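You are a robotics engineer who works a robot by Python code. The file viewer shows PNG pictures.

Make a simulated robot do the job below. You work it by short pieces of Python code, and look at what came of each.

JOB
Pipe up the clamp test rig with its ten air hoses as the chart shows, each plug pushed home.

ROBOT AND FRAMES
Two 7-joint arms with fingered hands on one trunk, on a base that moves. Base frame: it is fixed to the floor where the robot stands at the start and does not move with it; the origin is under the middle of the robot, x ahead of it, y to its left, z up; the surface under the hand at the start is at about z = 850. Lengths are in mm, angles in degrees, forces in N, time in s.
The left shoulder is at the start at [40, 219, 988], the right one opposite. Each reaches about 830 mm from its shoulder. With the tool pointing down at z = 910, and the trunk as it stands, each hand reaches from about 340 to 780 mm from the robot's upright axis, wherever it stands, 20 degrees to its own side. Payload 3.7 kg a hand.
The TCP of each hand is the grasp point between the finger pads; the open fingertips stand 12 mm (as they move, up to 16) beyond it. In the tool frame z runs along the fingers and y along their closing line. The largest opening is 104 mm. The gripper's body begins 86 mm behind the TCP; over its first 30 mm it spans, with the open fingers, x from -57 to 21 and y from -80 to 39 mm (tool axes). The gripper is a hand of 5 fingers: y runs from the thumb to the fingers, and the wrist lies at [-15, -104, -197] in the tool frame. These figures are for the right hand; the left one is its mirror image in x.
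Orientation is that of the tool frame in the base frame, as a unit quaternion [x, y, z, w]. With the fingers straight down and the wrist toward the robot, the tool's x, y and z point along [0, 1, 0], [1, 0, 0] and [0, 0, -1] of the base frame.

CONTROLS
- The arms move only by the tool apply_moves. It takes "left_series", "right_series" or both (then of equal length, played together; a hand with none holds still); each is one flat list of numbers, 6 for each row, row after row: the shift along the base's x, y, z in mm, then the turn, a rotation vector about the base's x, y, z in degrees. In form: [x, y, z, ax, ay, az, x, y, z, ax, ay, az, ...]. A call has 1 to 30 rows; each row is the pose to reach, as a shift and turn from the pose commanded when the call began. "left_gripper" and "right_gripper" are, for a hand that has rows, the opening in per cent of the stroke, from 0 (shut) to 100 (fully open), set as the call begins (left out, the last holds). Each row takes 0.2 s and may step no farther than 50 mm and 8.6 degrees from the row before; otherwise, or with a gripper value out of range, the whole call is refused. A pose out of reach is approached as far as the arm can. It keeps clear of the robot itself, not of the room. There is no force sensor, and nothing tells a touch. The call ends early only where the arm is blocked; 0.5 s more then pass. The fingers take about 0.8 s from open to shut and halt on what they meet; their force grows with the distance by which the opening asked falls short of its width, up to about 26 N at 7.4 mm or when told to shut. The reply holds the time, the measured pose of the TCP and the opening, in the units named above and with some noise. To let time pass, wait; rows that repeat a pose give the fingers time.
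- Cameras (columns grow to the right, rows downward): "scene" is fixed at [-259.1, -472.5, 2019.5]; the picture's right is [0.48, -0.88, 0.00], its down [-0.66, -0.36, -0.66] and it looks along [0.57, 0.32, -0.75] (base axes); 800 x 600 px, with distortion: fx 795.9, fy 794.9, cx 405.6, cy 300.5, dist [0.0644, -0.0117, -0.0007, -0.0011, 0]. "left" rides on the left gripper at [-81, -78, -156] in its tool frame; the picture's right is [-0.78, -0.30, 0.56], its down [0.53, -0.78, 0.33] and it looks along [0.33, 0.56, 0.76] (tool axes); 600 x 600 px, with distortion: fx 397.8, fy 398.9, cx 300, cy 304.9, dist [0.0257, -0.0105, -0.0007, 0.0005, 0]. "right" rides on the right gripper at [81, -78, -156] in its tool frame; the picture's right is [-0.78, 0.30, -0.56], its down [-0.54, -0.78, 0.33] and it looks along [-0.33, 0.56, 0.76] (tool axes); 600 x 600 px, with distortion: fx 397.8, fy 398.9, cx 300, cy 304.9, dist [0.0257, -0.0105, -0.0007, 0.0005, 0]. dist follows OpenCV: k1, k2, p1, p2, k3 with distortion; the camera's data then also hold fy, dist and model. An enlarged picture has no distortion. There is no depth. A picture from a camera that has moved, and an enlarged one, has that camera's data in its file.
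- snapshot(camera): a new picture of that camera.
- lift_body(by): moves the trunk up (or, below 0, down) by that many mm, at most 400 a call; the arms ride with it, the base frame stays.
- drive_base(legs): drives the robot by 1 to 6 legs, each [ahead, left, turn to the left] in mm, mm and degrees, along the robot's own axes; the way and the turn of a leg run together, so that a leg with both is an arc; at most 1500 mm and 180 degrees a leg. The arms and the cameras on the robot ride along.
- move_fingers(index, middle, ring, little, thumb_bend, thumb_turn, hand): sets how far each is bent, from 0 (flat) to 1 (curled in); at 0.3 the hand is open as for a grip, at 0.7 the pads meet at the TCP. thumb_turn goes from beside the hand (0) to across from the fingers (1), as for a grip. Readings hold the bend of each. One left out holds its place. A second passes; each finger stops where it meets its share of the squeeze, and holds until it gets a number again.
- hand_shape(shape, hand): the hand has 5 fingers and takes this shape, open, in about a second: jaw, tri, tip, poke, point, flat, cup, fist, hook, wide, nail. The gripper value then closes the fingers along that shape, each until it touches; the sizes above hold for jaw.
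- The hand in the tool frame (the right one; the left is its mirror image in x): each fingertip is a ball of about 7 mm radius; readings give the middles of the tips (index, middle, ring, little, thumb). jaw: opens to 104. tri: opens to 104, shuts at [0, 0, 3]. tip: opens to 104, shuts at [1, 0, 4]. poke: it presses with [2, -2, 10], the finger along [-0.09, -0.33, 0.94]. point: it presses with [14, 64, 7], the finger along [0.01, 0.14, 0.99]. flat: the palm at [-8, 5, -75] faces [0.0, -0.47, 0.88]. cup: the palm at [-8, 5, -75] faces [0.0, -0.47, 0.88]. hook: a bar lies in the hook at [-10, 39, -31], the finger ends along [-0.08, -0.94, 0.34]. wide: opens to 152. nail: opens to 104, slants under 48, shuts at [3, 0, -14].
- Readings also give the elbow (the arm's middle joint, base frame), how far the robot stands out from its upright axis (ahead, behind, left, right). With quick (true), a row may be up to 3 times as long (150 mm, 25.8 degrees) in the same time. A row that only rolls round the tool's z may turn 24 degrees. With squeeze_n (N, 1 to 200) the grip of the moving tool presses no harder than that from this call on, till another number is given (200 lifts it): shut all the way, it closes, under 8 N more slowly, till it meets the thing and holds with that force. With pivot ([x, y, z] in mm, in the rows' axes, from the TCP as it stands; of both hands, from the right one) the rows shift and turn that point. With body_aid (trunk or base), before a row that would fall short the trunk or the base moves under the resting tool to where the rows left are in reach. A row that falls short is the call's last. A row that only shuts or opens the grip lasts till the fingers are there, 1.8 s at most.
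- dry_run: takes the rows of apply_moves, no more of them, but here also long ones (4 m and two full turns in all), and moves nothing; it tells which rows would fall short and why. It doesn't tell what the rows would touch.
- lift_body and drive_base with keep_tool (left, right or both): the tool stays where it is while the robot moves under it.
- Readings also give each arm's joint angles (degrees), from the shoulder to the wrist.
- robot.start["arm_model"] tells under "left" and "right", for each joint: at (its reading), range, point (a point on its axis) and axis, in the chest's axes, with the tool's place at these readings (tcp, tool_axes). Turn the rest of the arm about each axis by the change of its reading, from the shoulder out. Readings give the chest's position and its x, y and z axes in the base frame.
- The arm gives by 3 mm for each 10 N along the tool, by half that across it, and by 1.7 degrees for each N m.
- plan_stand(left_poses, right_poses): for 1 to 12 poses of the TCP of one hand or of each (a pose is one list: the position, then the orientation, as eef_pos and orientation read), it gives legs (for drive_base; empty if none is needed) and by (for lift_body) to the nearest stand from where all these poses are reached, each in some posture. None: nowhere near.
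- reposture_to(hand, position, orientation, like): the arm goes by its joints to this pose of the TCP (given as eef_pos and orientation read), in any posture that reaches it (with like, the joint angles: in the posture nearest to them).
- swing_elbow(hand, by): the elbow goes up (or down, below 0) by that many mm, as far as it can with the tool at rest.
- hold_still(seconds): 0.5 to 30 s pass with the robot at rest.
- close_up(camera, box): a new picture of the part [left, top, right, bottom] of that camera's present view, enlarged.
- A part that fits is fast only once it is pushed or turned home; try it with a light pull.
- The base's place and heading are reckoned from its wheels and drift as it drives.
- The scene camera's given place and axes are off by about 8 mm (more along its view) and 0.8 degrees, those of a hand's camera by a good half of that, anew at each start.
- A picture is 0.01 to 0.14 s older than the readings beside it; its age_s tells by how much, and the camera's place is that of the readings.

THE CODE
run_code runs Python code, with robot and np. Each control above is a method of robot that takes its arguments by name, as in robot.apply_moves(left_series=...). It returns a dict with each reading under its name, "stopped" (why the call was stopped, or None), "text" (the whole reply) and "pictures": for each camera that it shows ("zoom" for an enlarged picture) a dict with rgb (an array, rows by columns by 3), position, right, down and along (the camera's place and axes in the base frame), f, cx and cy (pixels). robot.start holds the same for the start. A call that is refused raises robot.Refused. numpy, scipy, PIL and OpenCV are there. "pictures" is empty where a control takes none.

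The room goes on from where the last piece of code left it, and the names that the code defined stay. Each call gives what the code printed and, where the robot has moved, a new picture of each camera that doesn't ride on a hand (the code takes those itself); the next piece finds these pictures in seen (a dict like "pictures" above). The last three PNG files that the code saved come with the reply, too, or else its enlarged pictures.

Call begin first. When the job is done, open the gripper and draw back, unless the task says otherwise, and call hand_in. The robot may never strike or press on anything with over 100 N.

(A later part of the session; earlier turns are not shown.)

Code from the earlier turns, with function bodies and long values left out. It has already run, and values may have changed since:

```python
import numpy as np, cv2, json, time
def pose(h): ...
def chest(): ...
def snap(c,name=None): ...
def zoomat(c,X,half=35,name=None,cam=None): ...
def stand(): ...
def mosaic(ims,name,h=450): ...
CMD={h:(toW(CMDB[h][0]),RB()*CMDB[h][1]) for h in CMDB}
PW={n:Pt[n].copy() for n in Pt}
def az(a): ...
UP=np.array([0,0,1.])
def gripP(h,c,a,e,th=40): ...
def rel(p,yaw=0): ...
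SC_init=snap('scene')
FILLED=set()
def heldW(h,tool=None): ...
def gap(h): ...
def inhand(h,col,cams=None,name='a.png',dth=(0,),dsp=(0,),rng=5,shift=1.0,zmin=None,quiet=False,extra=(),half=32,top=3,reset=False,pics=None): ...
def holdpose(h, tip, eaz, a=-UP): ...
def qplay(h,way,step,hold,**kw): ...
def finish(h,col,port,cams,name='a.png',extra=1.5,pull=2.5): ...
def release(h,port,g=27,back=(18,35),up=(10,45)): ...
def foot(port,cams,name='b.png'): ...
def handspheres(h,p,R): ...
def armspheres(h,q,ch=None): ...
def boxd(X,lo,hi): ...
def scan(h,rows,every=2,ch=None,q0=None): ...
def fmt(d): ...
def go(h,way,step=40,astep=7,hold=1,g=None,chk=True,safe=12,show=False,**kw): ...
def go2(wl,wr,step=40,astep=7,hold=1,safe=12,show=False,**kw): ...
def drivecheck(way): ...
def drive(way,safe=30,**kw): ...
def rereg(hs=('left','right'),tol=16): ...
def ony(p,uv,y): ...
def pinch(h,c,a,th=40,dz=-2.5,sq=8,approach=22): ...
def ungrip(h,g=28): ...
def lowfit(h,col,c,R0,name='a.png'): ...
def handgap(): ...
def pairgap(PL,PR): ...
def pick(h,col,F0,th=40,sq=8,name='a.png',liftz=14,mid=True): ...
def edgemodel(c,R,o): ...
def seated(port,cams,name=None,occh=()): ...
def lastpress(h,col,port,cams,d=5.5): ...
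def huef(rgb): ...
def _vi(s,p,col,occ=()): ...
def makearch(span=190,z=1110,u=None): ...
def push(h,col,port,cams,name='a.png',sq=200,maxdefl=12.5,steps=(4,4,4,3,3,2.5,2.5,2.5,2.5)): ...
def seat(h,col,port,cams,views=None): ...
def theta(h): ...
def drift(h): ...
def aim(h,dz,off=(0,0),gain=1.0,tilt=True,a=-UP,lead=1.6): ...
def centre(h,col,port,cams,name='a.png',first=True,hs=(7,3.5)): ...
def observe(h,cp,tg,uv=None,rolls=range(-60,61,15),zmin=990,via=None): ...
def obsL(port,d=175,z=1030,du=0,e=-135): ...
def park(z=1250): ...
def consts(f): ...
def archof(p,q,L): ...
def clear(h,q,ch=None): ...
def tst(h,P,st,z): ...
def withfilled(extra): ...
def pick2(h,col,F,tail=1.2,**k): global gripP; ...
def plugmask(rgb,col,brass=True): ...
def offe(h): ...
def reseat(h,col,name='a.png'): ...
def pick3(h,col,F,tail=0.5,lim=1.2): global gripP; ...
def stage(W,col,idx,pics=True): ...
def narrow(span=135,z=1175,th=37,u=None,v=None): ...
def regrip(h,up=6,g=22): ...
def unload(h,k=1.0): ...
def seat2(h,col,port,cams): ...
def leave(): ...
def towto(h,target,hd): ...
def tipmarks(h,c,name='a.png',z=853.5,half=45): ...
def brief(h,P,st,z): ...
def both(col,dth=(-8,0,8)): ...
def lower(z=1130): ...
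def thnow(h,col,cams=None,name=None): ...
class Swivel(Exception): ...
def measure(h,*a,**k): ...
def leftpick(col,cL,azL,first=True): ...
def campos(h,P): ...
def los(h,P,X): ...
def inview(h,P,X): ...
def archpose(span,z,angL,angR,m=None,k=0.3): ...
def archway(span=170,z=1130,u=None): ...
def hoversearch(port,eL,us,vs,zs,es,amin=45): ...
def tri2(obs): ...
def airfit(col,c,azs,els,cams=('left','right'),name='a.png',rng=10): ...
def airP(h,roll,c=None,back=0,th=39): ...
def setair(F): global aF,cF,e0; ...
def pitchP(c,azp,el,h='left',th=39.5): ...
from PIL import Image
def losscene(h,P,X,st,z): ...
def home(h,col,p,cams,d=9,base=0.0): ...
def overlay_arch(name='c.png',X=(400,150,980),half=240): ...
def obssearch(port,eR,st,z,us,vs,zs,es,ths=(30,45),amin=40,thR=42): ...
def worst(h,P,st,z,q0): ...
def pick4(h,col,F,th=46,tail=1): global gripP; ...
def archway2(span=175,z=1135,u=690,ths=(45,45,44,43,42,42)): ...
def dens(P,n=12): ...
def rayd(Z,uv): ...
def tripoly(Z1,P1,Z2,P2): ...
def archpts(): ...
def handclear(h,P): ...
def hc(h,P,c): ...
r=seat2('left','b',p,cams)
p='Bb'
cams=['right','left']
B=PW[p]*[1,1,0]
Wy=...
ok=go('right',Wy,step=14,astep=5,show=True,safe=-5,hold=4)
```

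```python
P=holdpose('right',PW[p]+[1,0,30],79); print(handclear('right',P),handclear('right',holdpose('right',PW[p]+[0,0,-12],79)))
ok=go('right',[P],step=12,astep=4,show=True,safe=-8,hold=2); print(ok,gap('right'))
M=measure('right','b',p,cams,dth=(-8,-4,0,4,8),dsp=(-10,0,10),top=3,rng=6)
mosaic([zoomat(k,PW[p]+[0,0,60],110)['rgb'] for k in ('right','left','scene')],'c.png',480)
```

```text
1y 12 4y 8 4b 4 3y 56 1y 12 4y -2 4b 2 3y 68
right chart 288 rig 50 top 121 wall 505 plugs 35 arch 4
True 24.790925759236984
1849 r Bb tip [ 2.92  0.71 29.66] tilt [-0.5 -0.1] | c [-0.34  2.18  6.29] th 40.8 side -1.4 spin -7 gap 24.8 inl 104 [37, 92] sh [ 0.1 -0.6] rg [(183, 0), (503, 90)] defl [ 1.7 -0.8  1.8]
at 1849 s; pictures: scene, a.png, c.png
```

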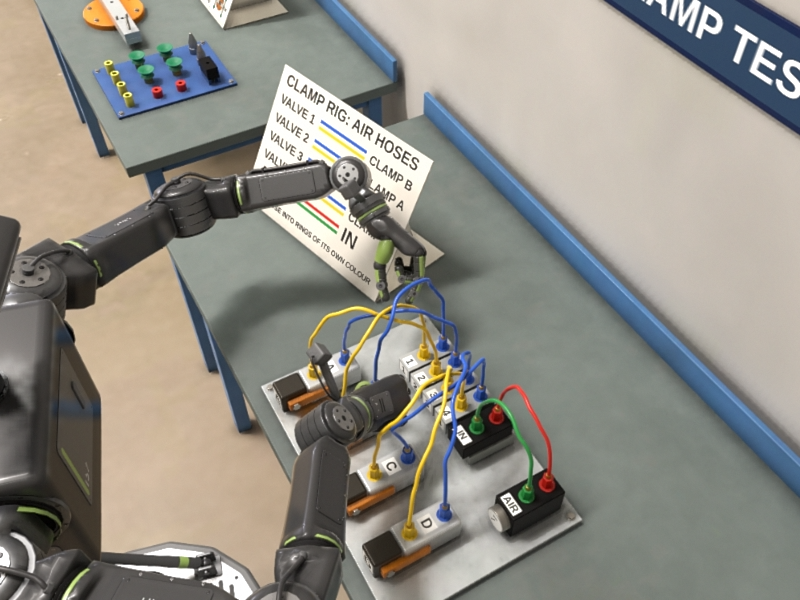

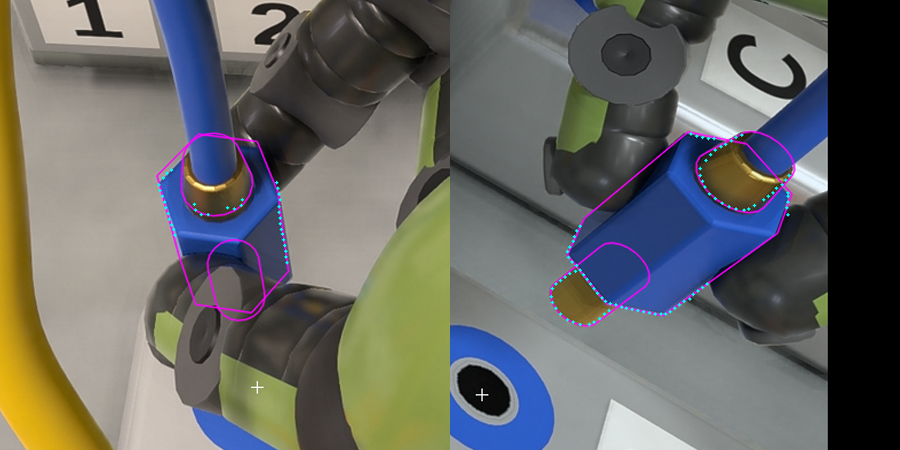

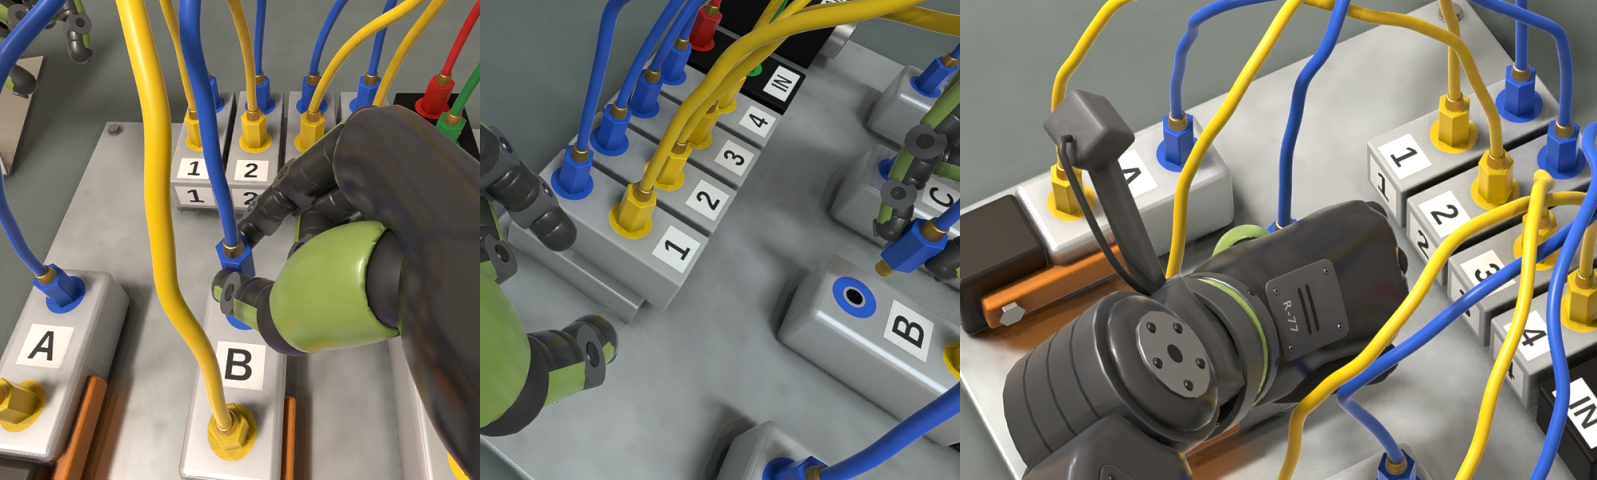

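```python
r=centre('right','b',p,cams,first=False,hs=(12,5,3.0)); print(r,offe('right'))
```

```text
1850 r Bb tip [-1.13 -0.49 10.04] tilt [-0.6  0.7] | c [-1.3   1.81  6.93] th 40.5 side -1.8 spin -6 gap 24.8 inl 110 [34, 89] sh [-0.1 -0. ] rg [(188, 0), (434, 71)] defl [ 1.2 -1.4  1. ]
1851 r Bb tip [0.81 0.78 5.51] tilt [0.  0.6] | c [-1.35  1.81  6.96] th 40.2 side -1.9 spin -6 gap 24.8 inl 94 [32, 79] sh [-0.1 -0.2] rg [(204, 0), (398, 63)] defl [ 2.  -0.8  1.6]
1852 r Bb tip [-0.39  0.16  2.69] tilt [0.6 0.5] | c [-1.16  1.89  6.78] th 39.0 side -1.6 spin -7 gap 24.8 inl 76 [28, 60] sh [-0.1 -0.1] rg [(227, 0), (393, 54)] defl [ 1.2 -0.9  1. ]
True (-0.0689766216771345, 3.0486894900874733)
at 1852 s; pictures: scene, a.png
```

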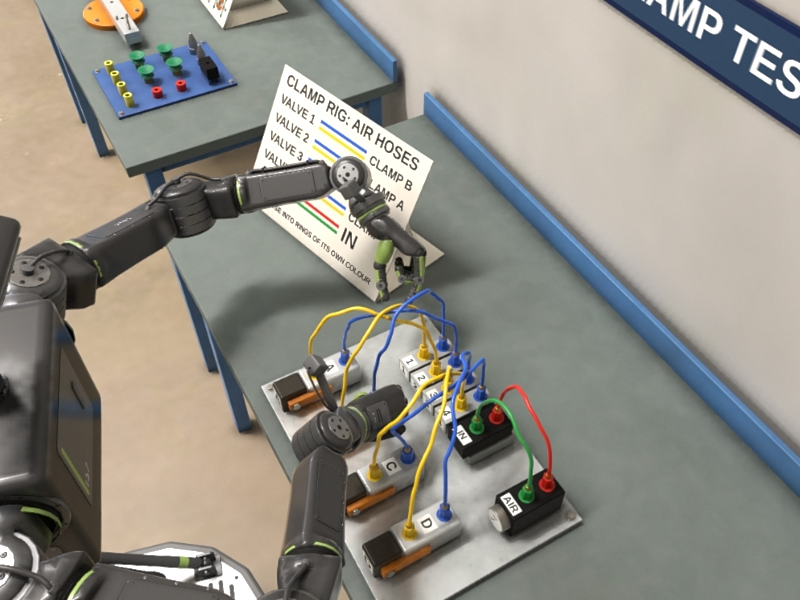

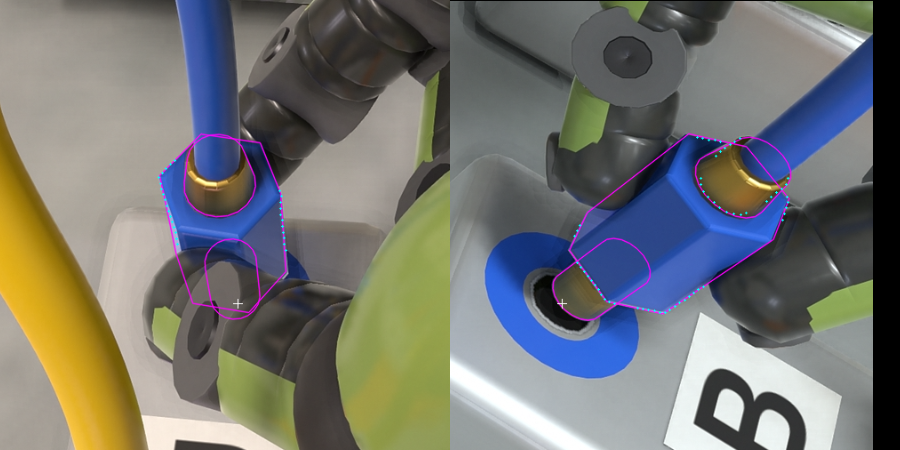

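```python
r=seat2('right','b',p,cams); print(r,gap('right'))
```

```text
1853 r Bb tip [ 0.4   0.53 -1.45] tilt [3.1 1.6] | c [-0.62  2.41  6.44] th 37.5 side 0.7 spin -7 gap 24.8 inl 67 [27, 61] sh [-0.  -0.6] rg [(233, 0), (365, 30)] defl [ 0.1 -0.5  3.4]
entered False
False 24.790925759236984
at 1853 s; pictures: scene, a.png
```

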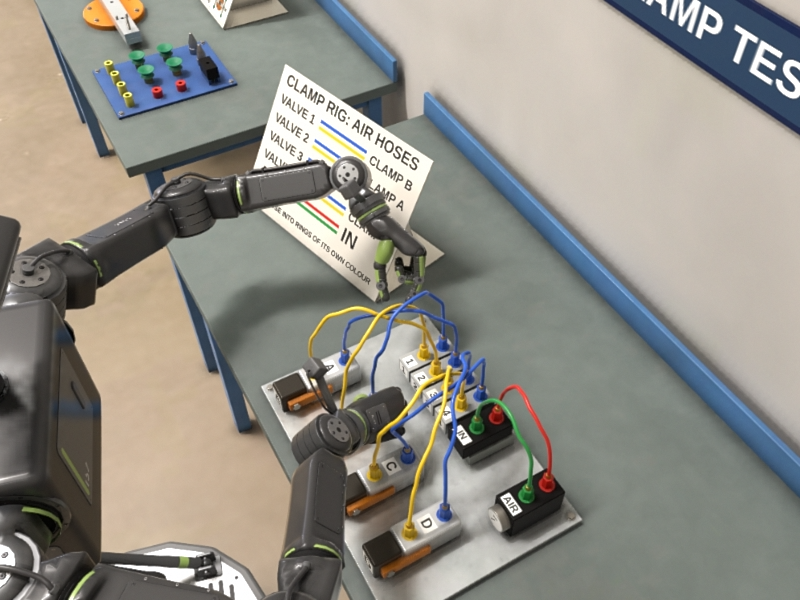

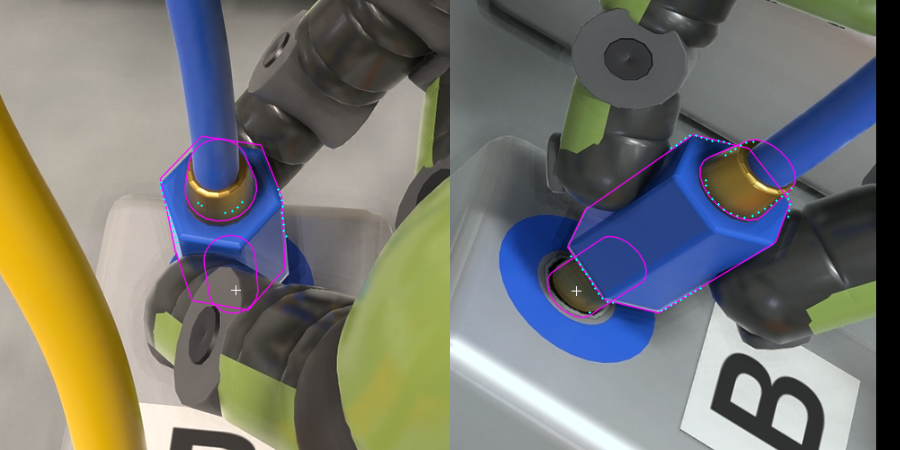

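```python
qplay('right',[(CMD['right'][0]+[1.6,0.7,0],None)],2,2)
qplay('right',[(CMD['right'][0]+[0,0,-1.5],None)],2,3)
M=measure('right','b',p,cams,inhole=True)
```

```text
1855 r Bb tip [ 0.    0.05 -3.34] tilt [-0.3  0.5] | c [-0.45  1.61  5.98] th 39.2 side -2.4 spin -6 gap 23.9 inl 58 [27, 53] sh [-0.  -0.2] rg [(225, 0), (360, 29)] defl [ 0.4 -1.2  2.6]
at 1855 s; pictures: scene, a.png
```

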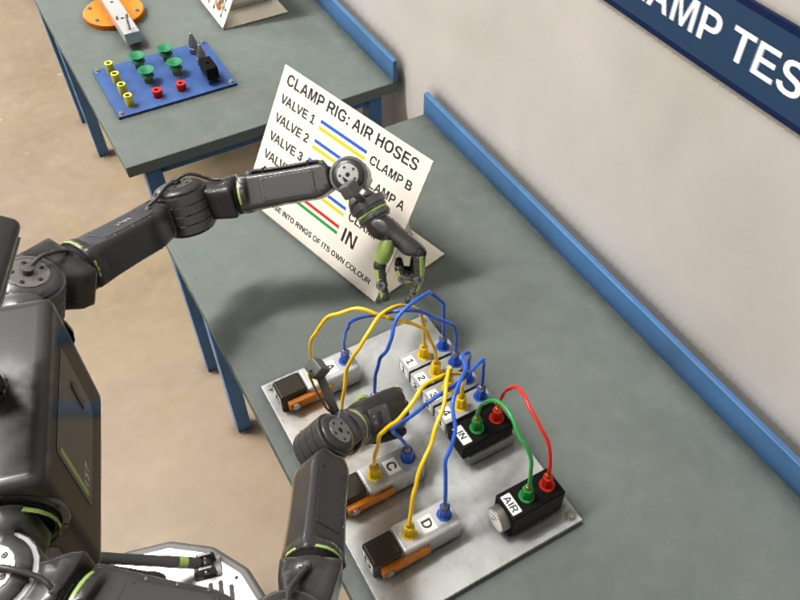

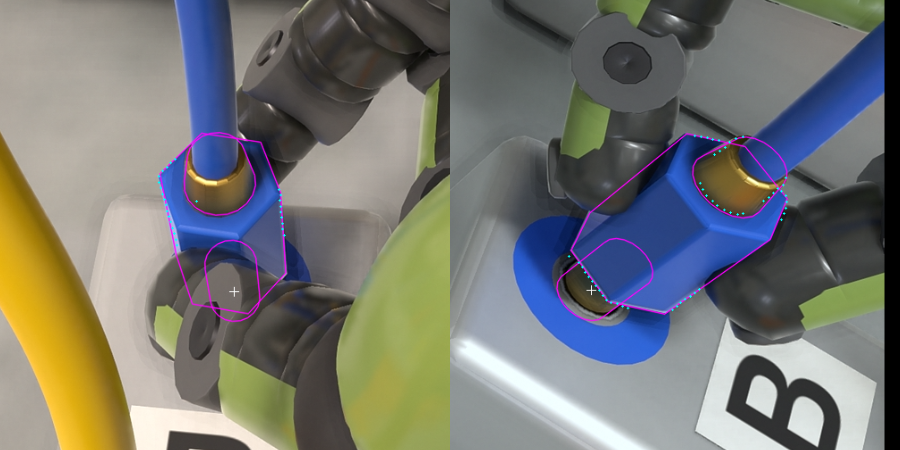

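```python
h='right'; col='b'
r=push(h,col,p,cams,maxdefl=11.5); print('pushed',r)
if r:
    r=finish(h,col,p,cams,extra=1.0,pull=2.5); print('holds',r)
    lastpress(h,col,p,cams,d=8)
foot(p,['left','right'])
```

```text
1857 r Bb tip [-0.11  0.13 -5.75] tilt [-1.7  1.4] | c [-0.71  2.    5.77] th 38.5 side -3.9 spin -7 gap 21.1 inl 56 [23, 45] sh [ 0.1 -0.3] rg [(226, 0), (357, 25)] defl [ 0.8 -1.4  4.2]
1858 r Bb tip [-0.09 -0.03 -7.16] tilt [-1.1 -0.7] | c [-0.6   2.28  5.51] th 40.7 side -3.2 spin -7 gap 21.1 inl 44 [24, 37] sh [ 0.2 -0.4] rg [(238, 0), (359, 22)] defl [ 1.2 -1.5  6.5]
1859 r Bb tip [-0.06 -0.21 -8.26] tilt [-0.6 -1.9] | c [-0.23  2.42  5.15] th 41.9 side -2.7 spin -8 gap 21.1 inl 38 [20, 28] sh [-0.1 -0.2] rg [(252, 0), (315, 18)] defl [ 1.7 -1.5  8.8]
1860 r Bb tip [ -0.15  -0.17 -11.58] tilt [-0.9 -0.9] | c [0.09 2.79 4.63] th 40.9 side -3.2 spin -12 gap 23.2 inl 37 [22, 29] sh [-0.1 -0.5] rg [(256, 0), (292, 0)] defl [ 1.9 -1.7  7.9]
pushed True
1861 r Bb tip [ -0.18  -0.03 -12.05] tilt [-1.1 -0.2] | c [0.14 2.77 4.64] th 40.3 side -3.6 spin -11 gap 23.2 inl 41 [22, 31] sh [-0.  -0.4] rg [(247, 0), (340, 11)] defl [ 2.  -1.9  8.4]
1862 r Bb tip [  0.06  -0.01 -11.89] tilt [ 0.4 -0. ] | c [-1.06  2.52  5.47] th 39.4 side -1.7 spin -11 gap 21.6 inl 34 [18, 25] sh [-0.  -0.6] rg [(264, 0), (335, 16)] defl [ 1.1 -0.5 -0.6]
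   depth pressed -12.05 pulled -11.89
holds True
1864 r Bb tip [  0.06  -0.05 -12.16] tilt [ 0.4 -0.3] | c [-0.33  2.72  4.84] th 40.1 side -2.2 spin -10 gap 24.4 inl 37 [24, 34] sh [-0.3 -0.5] rg [(249, 0), (314, 0)] defl [ 2.1 -2.1  8.6]
at 1865 s; pictures: scene, a.png, b.png
```

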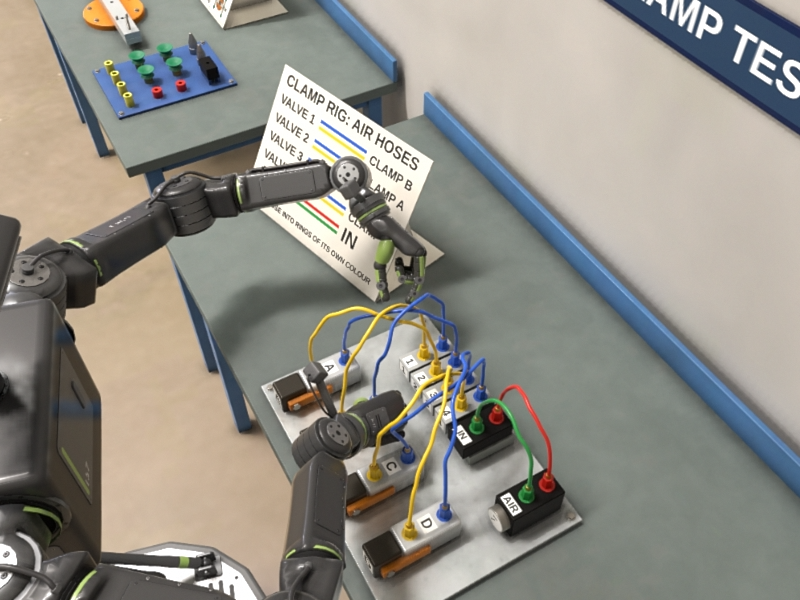

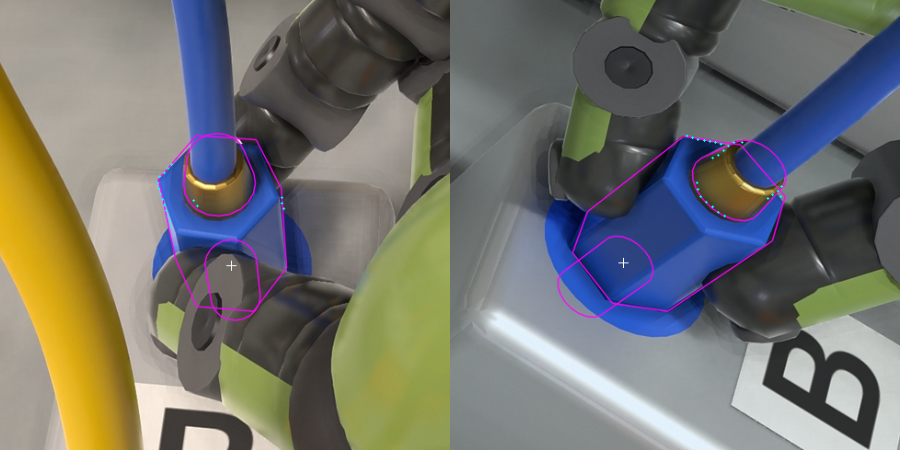

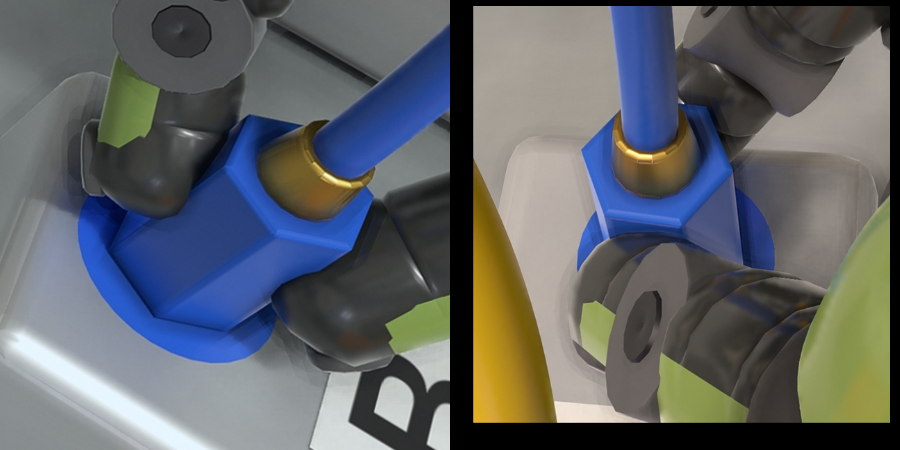

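```python
c0=heldW('right',CMD['right'])[0]; print(np.round(c0,1))
unload('right')
Wy=[gripP('right',B+[du,dv,z],-UP,az(e),t) for du,dv,z,e,t in ((1,-6,932,79,36),(2,-16,962,78,29),(2,-20,1010,78,28),(-12,-28,1060,74,28),(-25,-38,1120,70,30),(-60,-70,1195,62,36))]
for P in Wy: print(handclear('right',P))
qplay('right',[(None,None)],3,4,right_gripper=24); print(gap('right'))
FILLED.add('Bb')
ok=go('right',Wy[:2],step=8,astep=3,safe=-30); print(ok)
_=seated(p,['left','right'],'a.png',occh=['left','right'])
ok=go('right',Wy[2:],step=14,astep=4,safe=-30); print(ok)
```

```text
[346.6 134.2 913.9]
1y 16 4y 3 4b -1 3y 63
1y 20 4y 12 4b 6 3y 46
1y 21 4y 14 4b 17 3y 21
1y 20 4y 10 4b 33 3y 36
1y 58 4y 51 4b 77 3y 79
1y 143 4y 117 4b 142 3y 144
40.472336231060346
True
Bb gap under body -0.05 mm tilt [-0.3 -1.9] score 0.73 ['left', 'right']
True
at 1874 s; pictures: scene, a.png
```

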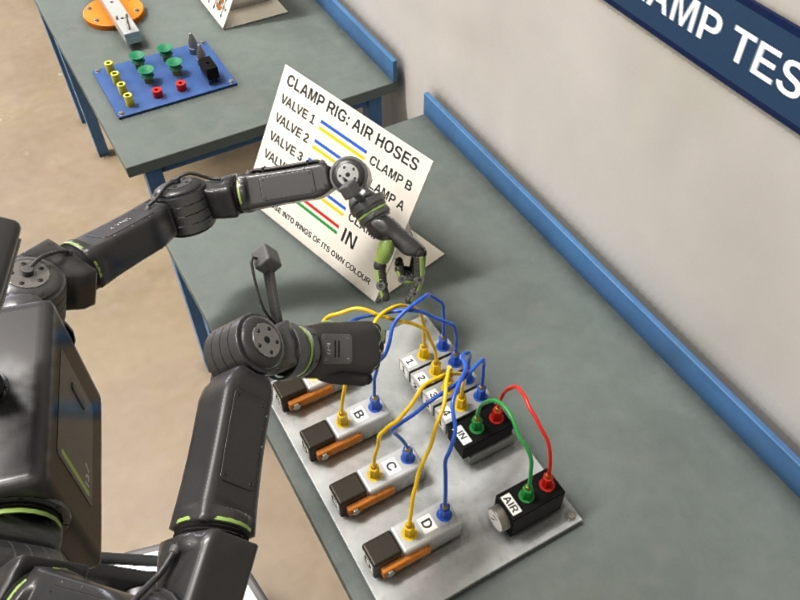

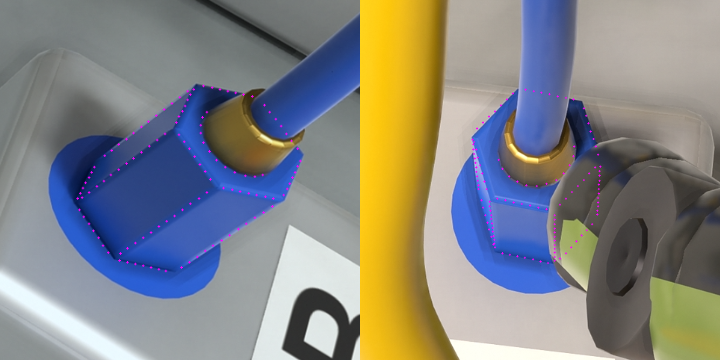

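```python
cl=pose('left')[0]
ok=go2([(cl+[0,25,60],None),gripP('left',[450,300,1150],-UP,az(-120),40),gripP('left',[400,300,1190],-UP,az(-110),36)],[gripP('right',[250,0,1200],-UP,az(60),36),gripP('right',[220,-80,1180],-UP,az(55),36),gripP('right',[200,-150,1150],-UP,az(50),36)],show=True); print(ok)
def vis(h,port):
    P=pose(h); X=PW[port]+[0,0,12]; uv=inview(h,P,X); 
    return (30<uv[0]<570 and 30<uv[1]<570 and (uv[0]<250 if h=='right' else uv[0]>350))
for port in sorted(PW):
    cams=['scene']+[h for h in ('left','right') if vis(h,port)]
    try: _=seated(port,cams,'a.png',occh=['left','right'])
    except Exception as e: print(port,'ERR',e)
Image.fromarray(zoomat('scene',np.array([400,60,950.]),250)['rgb']).save('b.png')
mosaic([snap('left')['rgb'],snap('right')['rgb']],'c.png',600)
```

```text
left chart 64 rig 115 top 171 wall 352 plugs 100 arch 78
right chart 501 rig 247 top 319 wall 441 plugs 232 arch 118
True
1b gap under body -0.55 mm tilt [ 0. -1.] score 0.76 ['scene']
1y gap under body -0.67 mm tilt [-1.6 -0.9] score 0.75 ['scene']
2b gap under body -0.16 mm tilt [ 0.1 -0.2] score 0.71 ['scene', 'left']
2y gap under body -0.56 mm tilt [ 0.3 -0.2] score 0.76 ['scene', 'left']
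3b gap under body -0.06 mm tilt [0.4 0.7] score 0.58 ['scene', 'left']
3y gap under body -0.01 mm tilt [0.6 0.9] score 0.53 ['scene', 'left']
4b gap under body -0.18 mm tilt [0.1 0.1] score 0.68 ['scene', 'left', 'right']
4y gap under body 0.22 mm tilt [ 0.1 -0.3] score 0.63 ['scene', 'left', 'right']
Ab gap under body -0.10 mm tilt [-0.5 -0.6] score 0.76 ['scene', 'left']
Ay gap under body -0.48 mm tilt [ 0.6 -0.1] score 0.78 ['scene', 'left']
Bb gap under body -0.30 mm tilt [ 0.4 -1.5] score 0.65 ['scene', 'left']
By gap under body -0.32 mm tilt [-0.6 -0.2] score 0.76 ['scene', 'left']
Cb gap under body 0.19 mm tilt [2.3 0.2] score 0.64 ['scene', 'left', 'right']
Cy gap under body -0.31 mm tilt [-0.1  0.5] score 0.77 ['scene', 'left', 'right']
Db gap under body 0.09 mm tilt [0.4 0.2] score 0.73 ['scene', 'left', 'right']
Dy gap under body -0.29 mm tilt [ 0.6 -0.5] score 0.79 ['scene', 'right']
Ig gap under body 0.19 mm tilt [ 2.1 -1.4] score 0.56 ['scene', 'left', 'right']
Ir gap under body -0.02 mm tilt [0.2 0.4] score 0.65 ['scene', 'left', 'right']
Sg gap under body 0.16 mm tilt [-0.3  0.9] score 0.63 ['scene', 'left', 'right']
Sr gap under body 0.03 mm tilt [ 1.6 -1.2] score 0.64 ['scene', 'left', 'right']
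at 1876 s; pictures: scene, a.png, b.png, c.png
```

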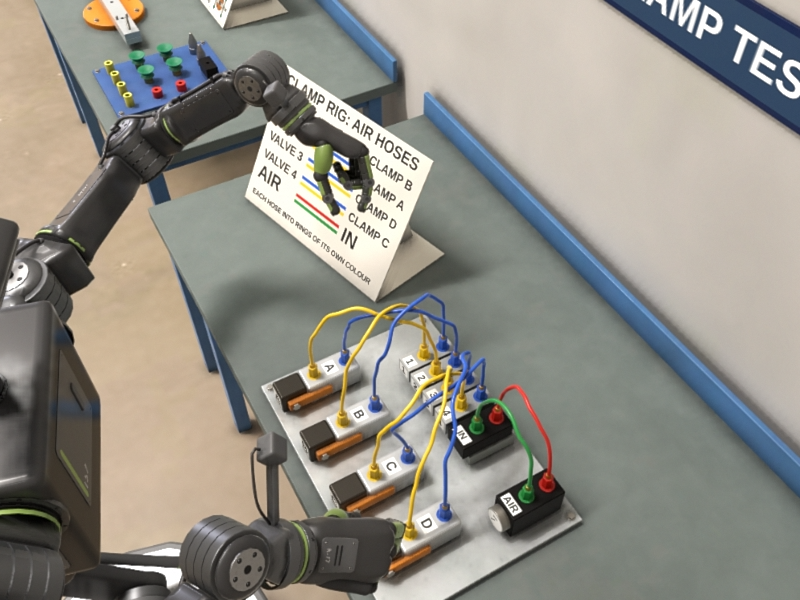

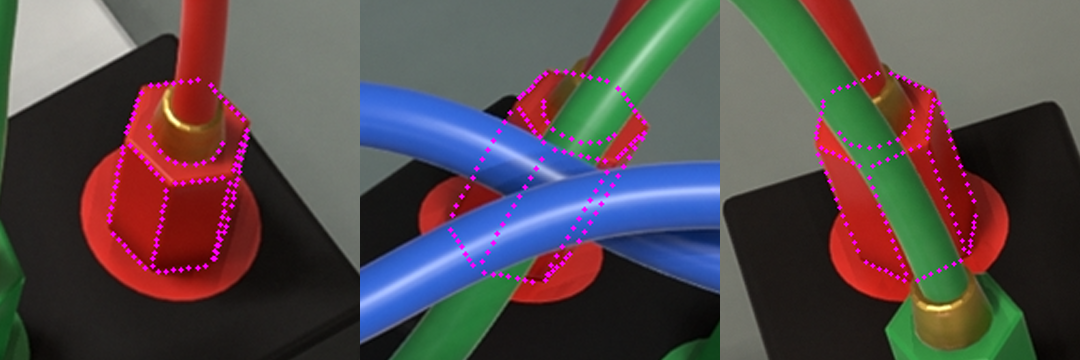

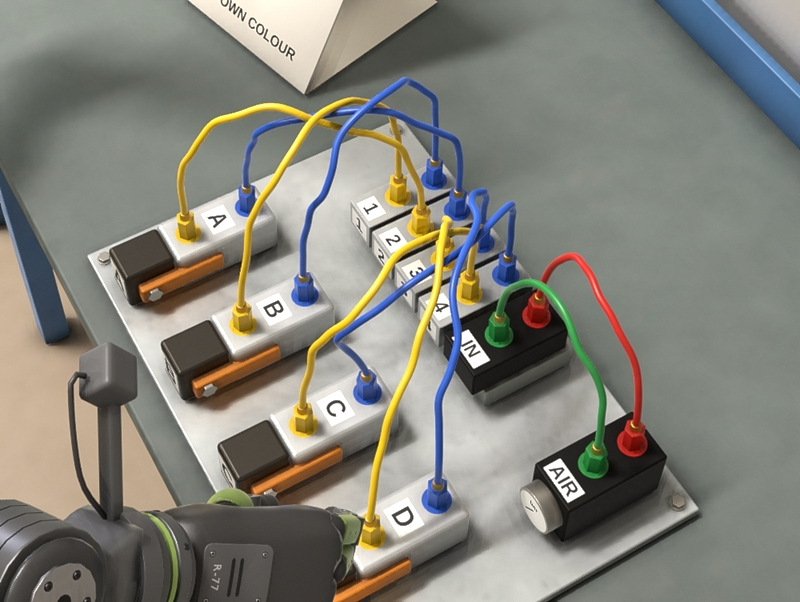

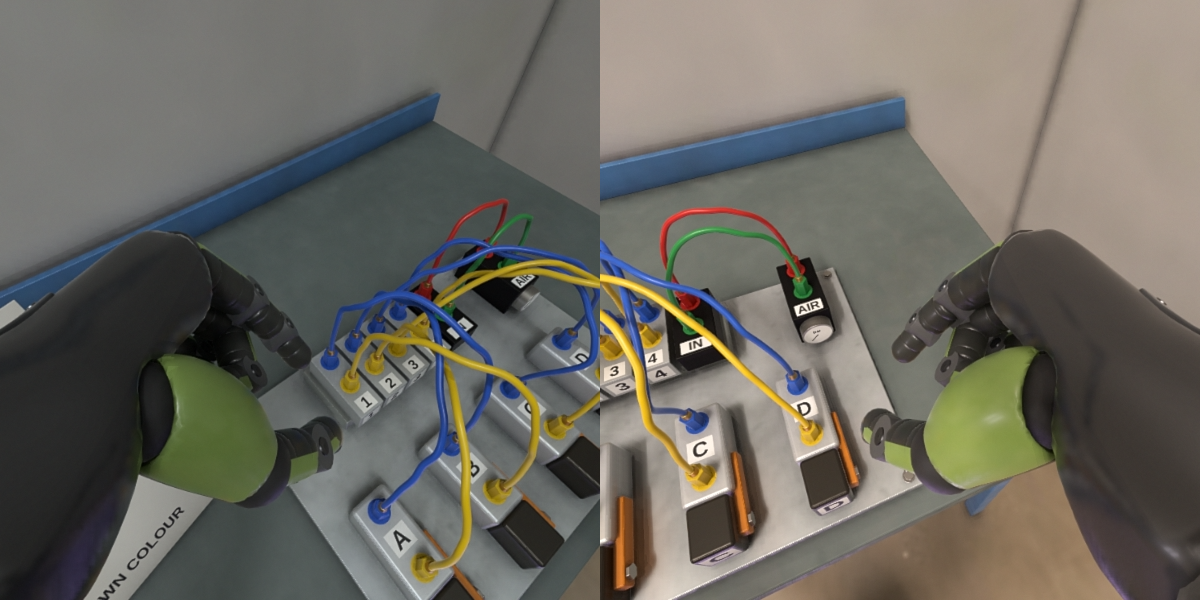

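```python
ok=go2([rel([400,215,1260],-25)],[rel([400,-215,1250],30)],show=True); print(ok)
s=stand(); drive([(s[0]-190,s[1]+20,-10)])
ok=go2([(CMD['left'][0]+[0,0,2],None)],[(CMD['right'][0]+[0,0,2],None)])
r=robot.apply_moves(left_series=[0]*24,right_series=[0]*24,left_gripper=100,right_gripper=100); print(r['left_opening'],r['right_opening'],r['stopped'])
r=robot.hold_still(seconds=10)
s=robot.snapshot(camera='scene')['pictures']['scene']['rgb']; a0=SC_init['rgb']
Image.fromarray(np.hstack([a0,s])).save('b.png')
Image.fromarray(robot.close_up(camera='scene',box=[230,50,460,310])['pictures']['zoom']['rgb']).save('c.png')
out=[]
import io,contextlib
for port in sorted(PW):
    buf=io.StringIO()
    with contextlib.redirect_stdout(buf): _=seated(port,['scene'],'a.png')
    out.append(' '.join(buf.getvalue().split()[i] for i in (0,4)))
print(out)
Image.fromarray(zoomat('scene',np.array([400,60,950.]),250)['rgb']).save('a.png')
```

```text
left chart 211 rig 292 top 262 wall 445 plugs 265 arch 135
right chart 660 rig 256 top 334 wall 442 plugs 241 arch 183
True
drive chart 346 rig 345 top 315 wall 476 plugs 323 arch 202
stand [-352.88  224.36   -9.95]
99.1 98.3 None
['1b -0.41', '1y -0.63', '2b -0.20', '2y -0.02', '3b -0.14', '3y -0.26', '4b 0.14', '4y 0.47', 'Ab 0.35', 'Ay -0.30', 'Bb -0.13', 'By -0.15', 'Cb 2.70', 'Cy -0.28', 'Db 0.06', 'Dy 0.03', 'Ig 0.38', 'Ir -0.32', 'Sg 0.17', 'Sr -0.67']
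at 1894 s; pictures: scene, b.png, c.png, a.png
```

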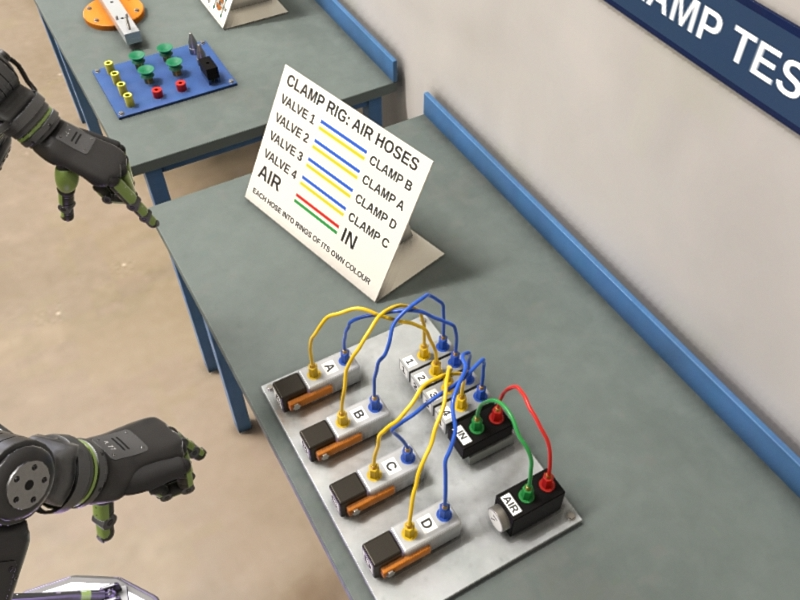

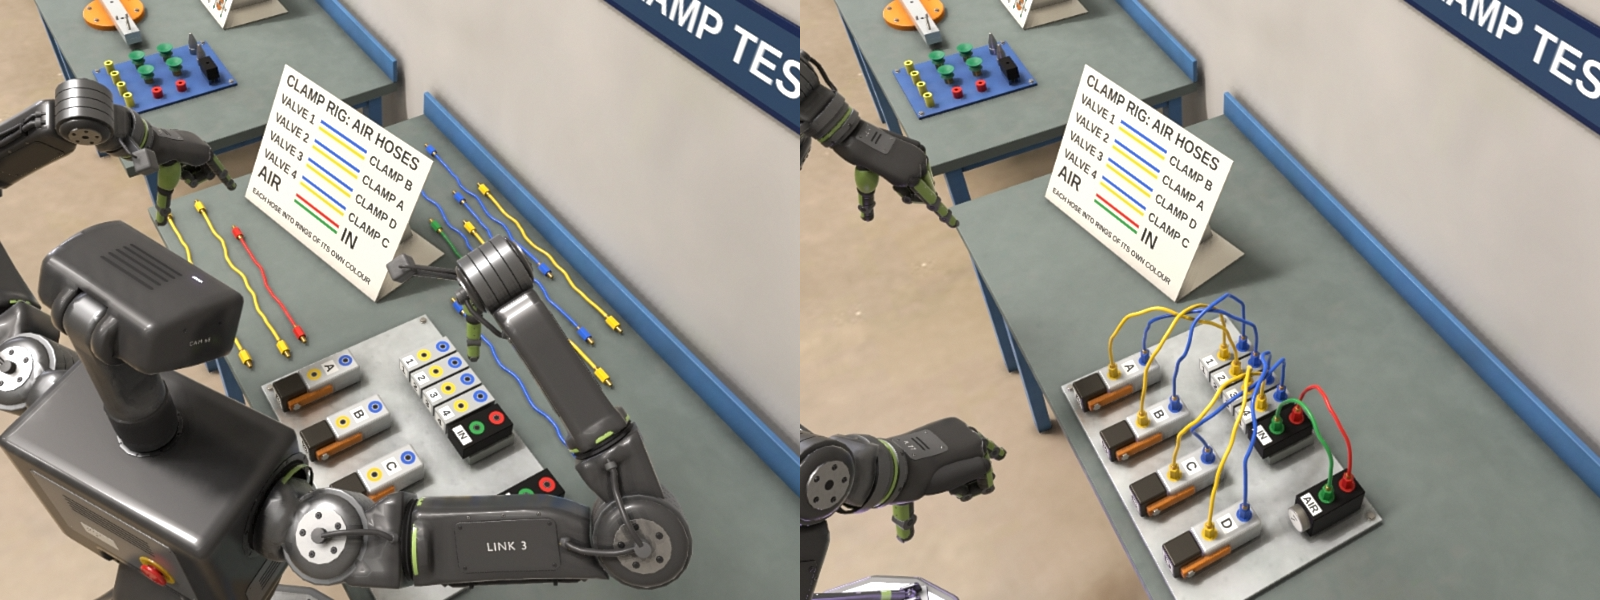

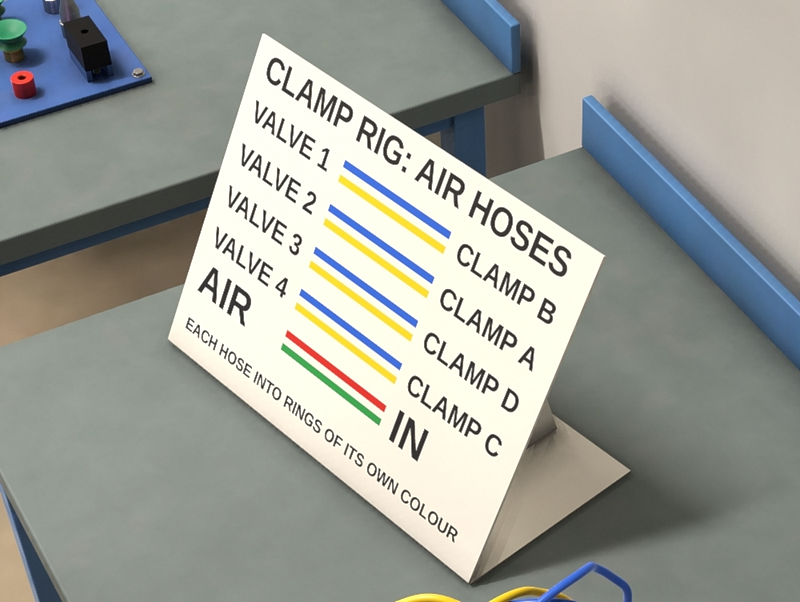

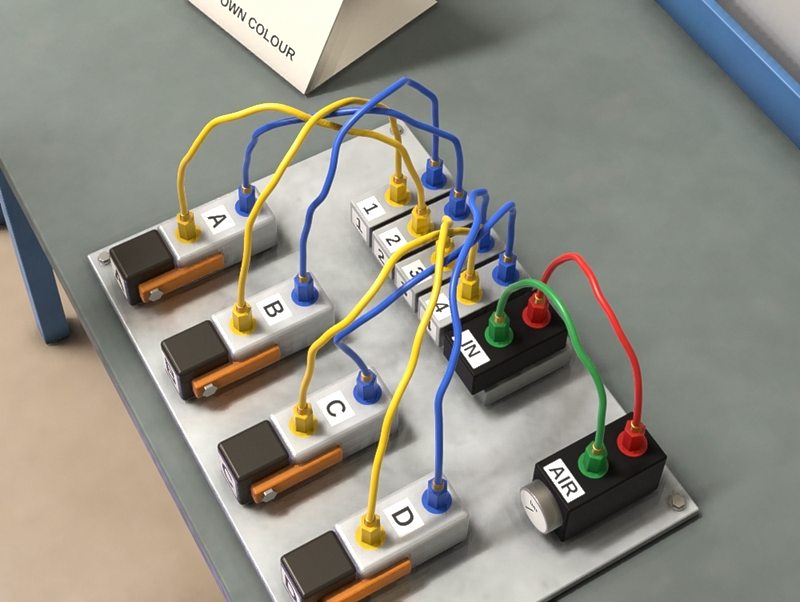

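```python
r=robot.apply_moves(left_series=[0]*24,right_series=[0]*24,left_gripper=28,right_gripper=28)
drive([(-230,150,-15)])
P=gripP('right',[215,-75,1060],-UP,az(55),45); print(brief('right',P,stand(),chest()[0][2]),inview('right',P,PW['Cb']),los('right',P,PW['Cb']+[0,0,8]))
ok=go('right',[gripP('right',[195,-110,1160],-UP,az(50),42),P],show=True,safe=25); print(ok)
for i in range(2): _=seated('Cb',['scene','right'],'a.png',occh=['right'])
for i in range(3): _=seated('Cb',['scene'],'c.png')
mosaic([zoomat(k,PW[q]+[0,0,8],22)['rgb'] for k,q in (('right','Cb'),('right','Db'),('scene','Cb'),('scene','Db'))],'b.png',370)
```

```text
drive chart 411 rig 353 top 339 wall 422 plugs 327 arch 211
stand [-228.89  148.23  -14.75]
r e0 m14 a80 c559 r152 p131 t217 w400 [186.19 374.56] 15.204855487330121
right chart 559 rig 152 top 217 wall 404 plugs 131 arch 80
True
Cb gap under body 0.10 mm tilt [ 1.4 -0.9] score 0.73 ['scene', 'right']
Cb gap under body 0.13 mm tilt [ 1.6 -0.9] score 0.73 ['scene', 'right']
Cb gap under body 3.00 mm tilt [2.9 2.1] score 0.71 ['scene']
Cb gap under body 2.92 mm tilt [3.  2.5] score 0.71 ['scene']
Cb gap under body 3.08 mm tilt [3.1 2.7] score 0.71 ['scene']
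at 1902 s; pictures: scene, a.png, c.png, b.png
```

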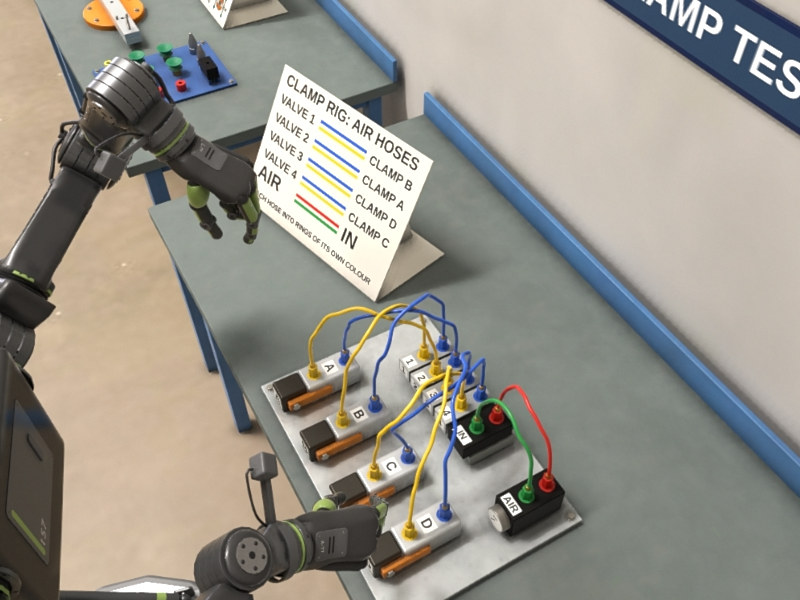

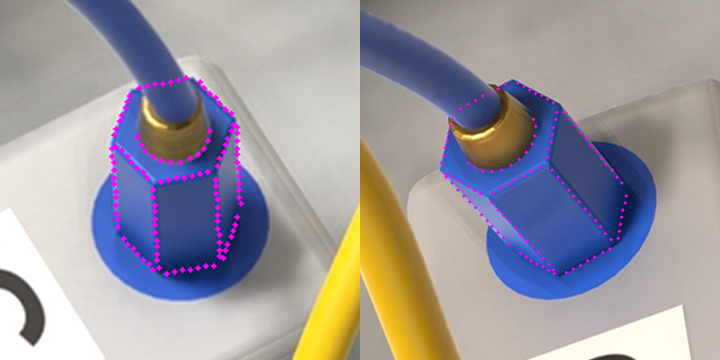

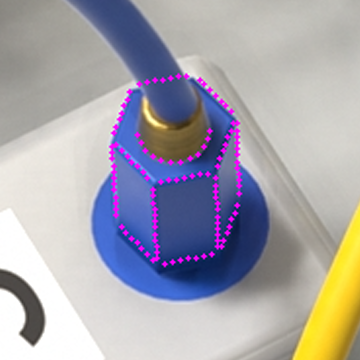

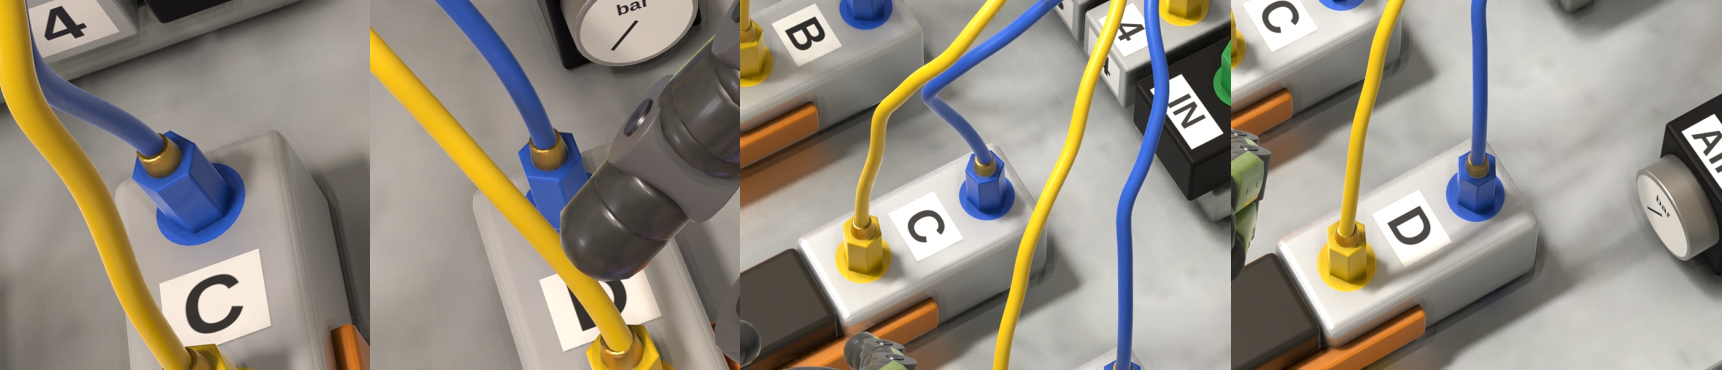

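```python
ok=go('right',[gripP('right',[190,-110,1160],-UP,az(50),42),rel([400,-215,1250],30)],show=True); print(ok)
drive([(-380,180,-10)])
r=robot.apply_moves(left_series=[0]*24,right_series=[0]*24,left_gripper=100,right_gripper=100); print(r['left_opening'],r['right_opening'],r['stopped'])
r=robot.hold_still(seconds=3)
Image.fromarray(zoomat('scene',np.array([400,50,950.]),270)['rgb']).save('a.png')
```

```text
right chart 584 rig 185 top 252 wall 406 plugs 166 arch 109
True
drive chart 411 rig 353 top 339 wall 421 plugs 327 arch 211
stand [-375.94  183.7   -10.25]
99.0 92.0 None
at 1917 s; pictures: scene, a.png
```

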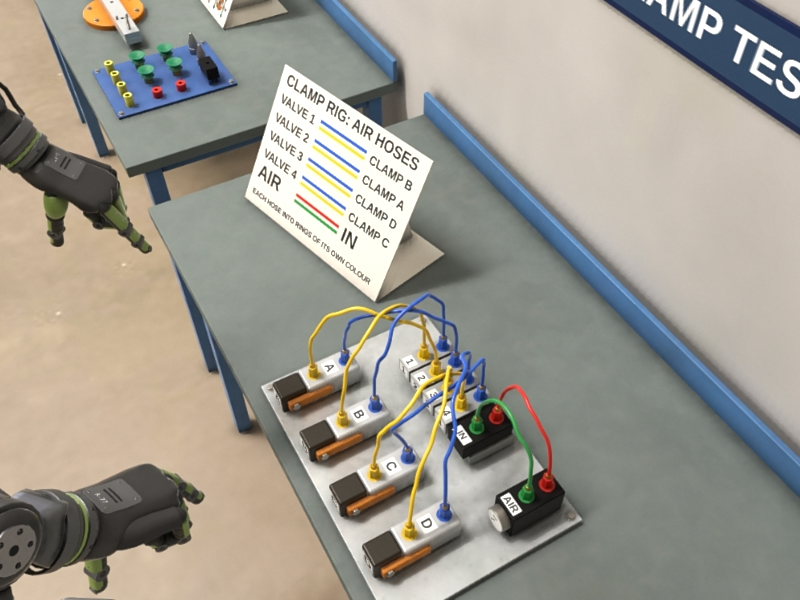

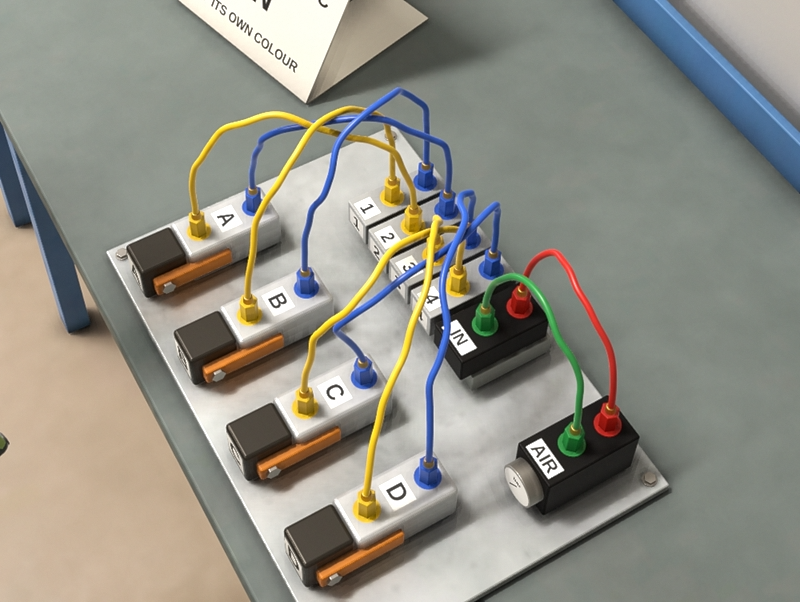

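Request:
hand_in()

```text
Handed in.
```

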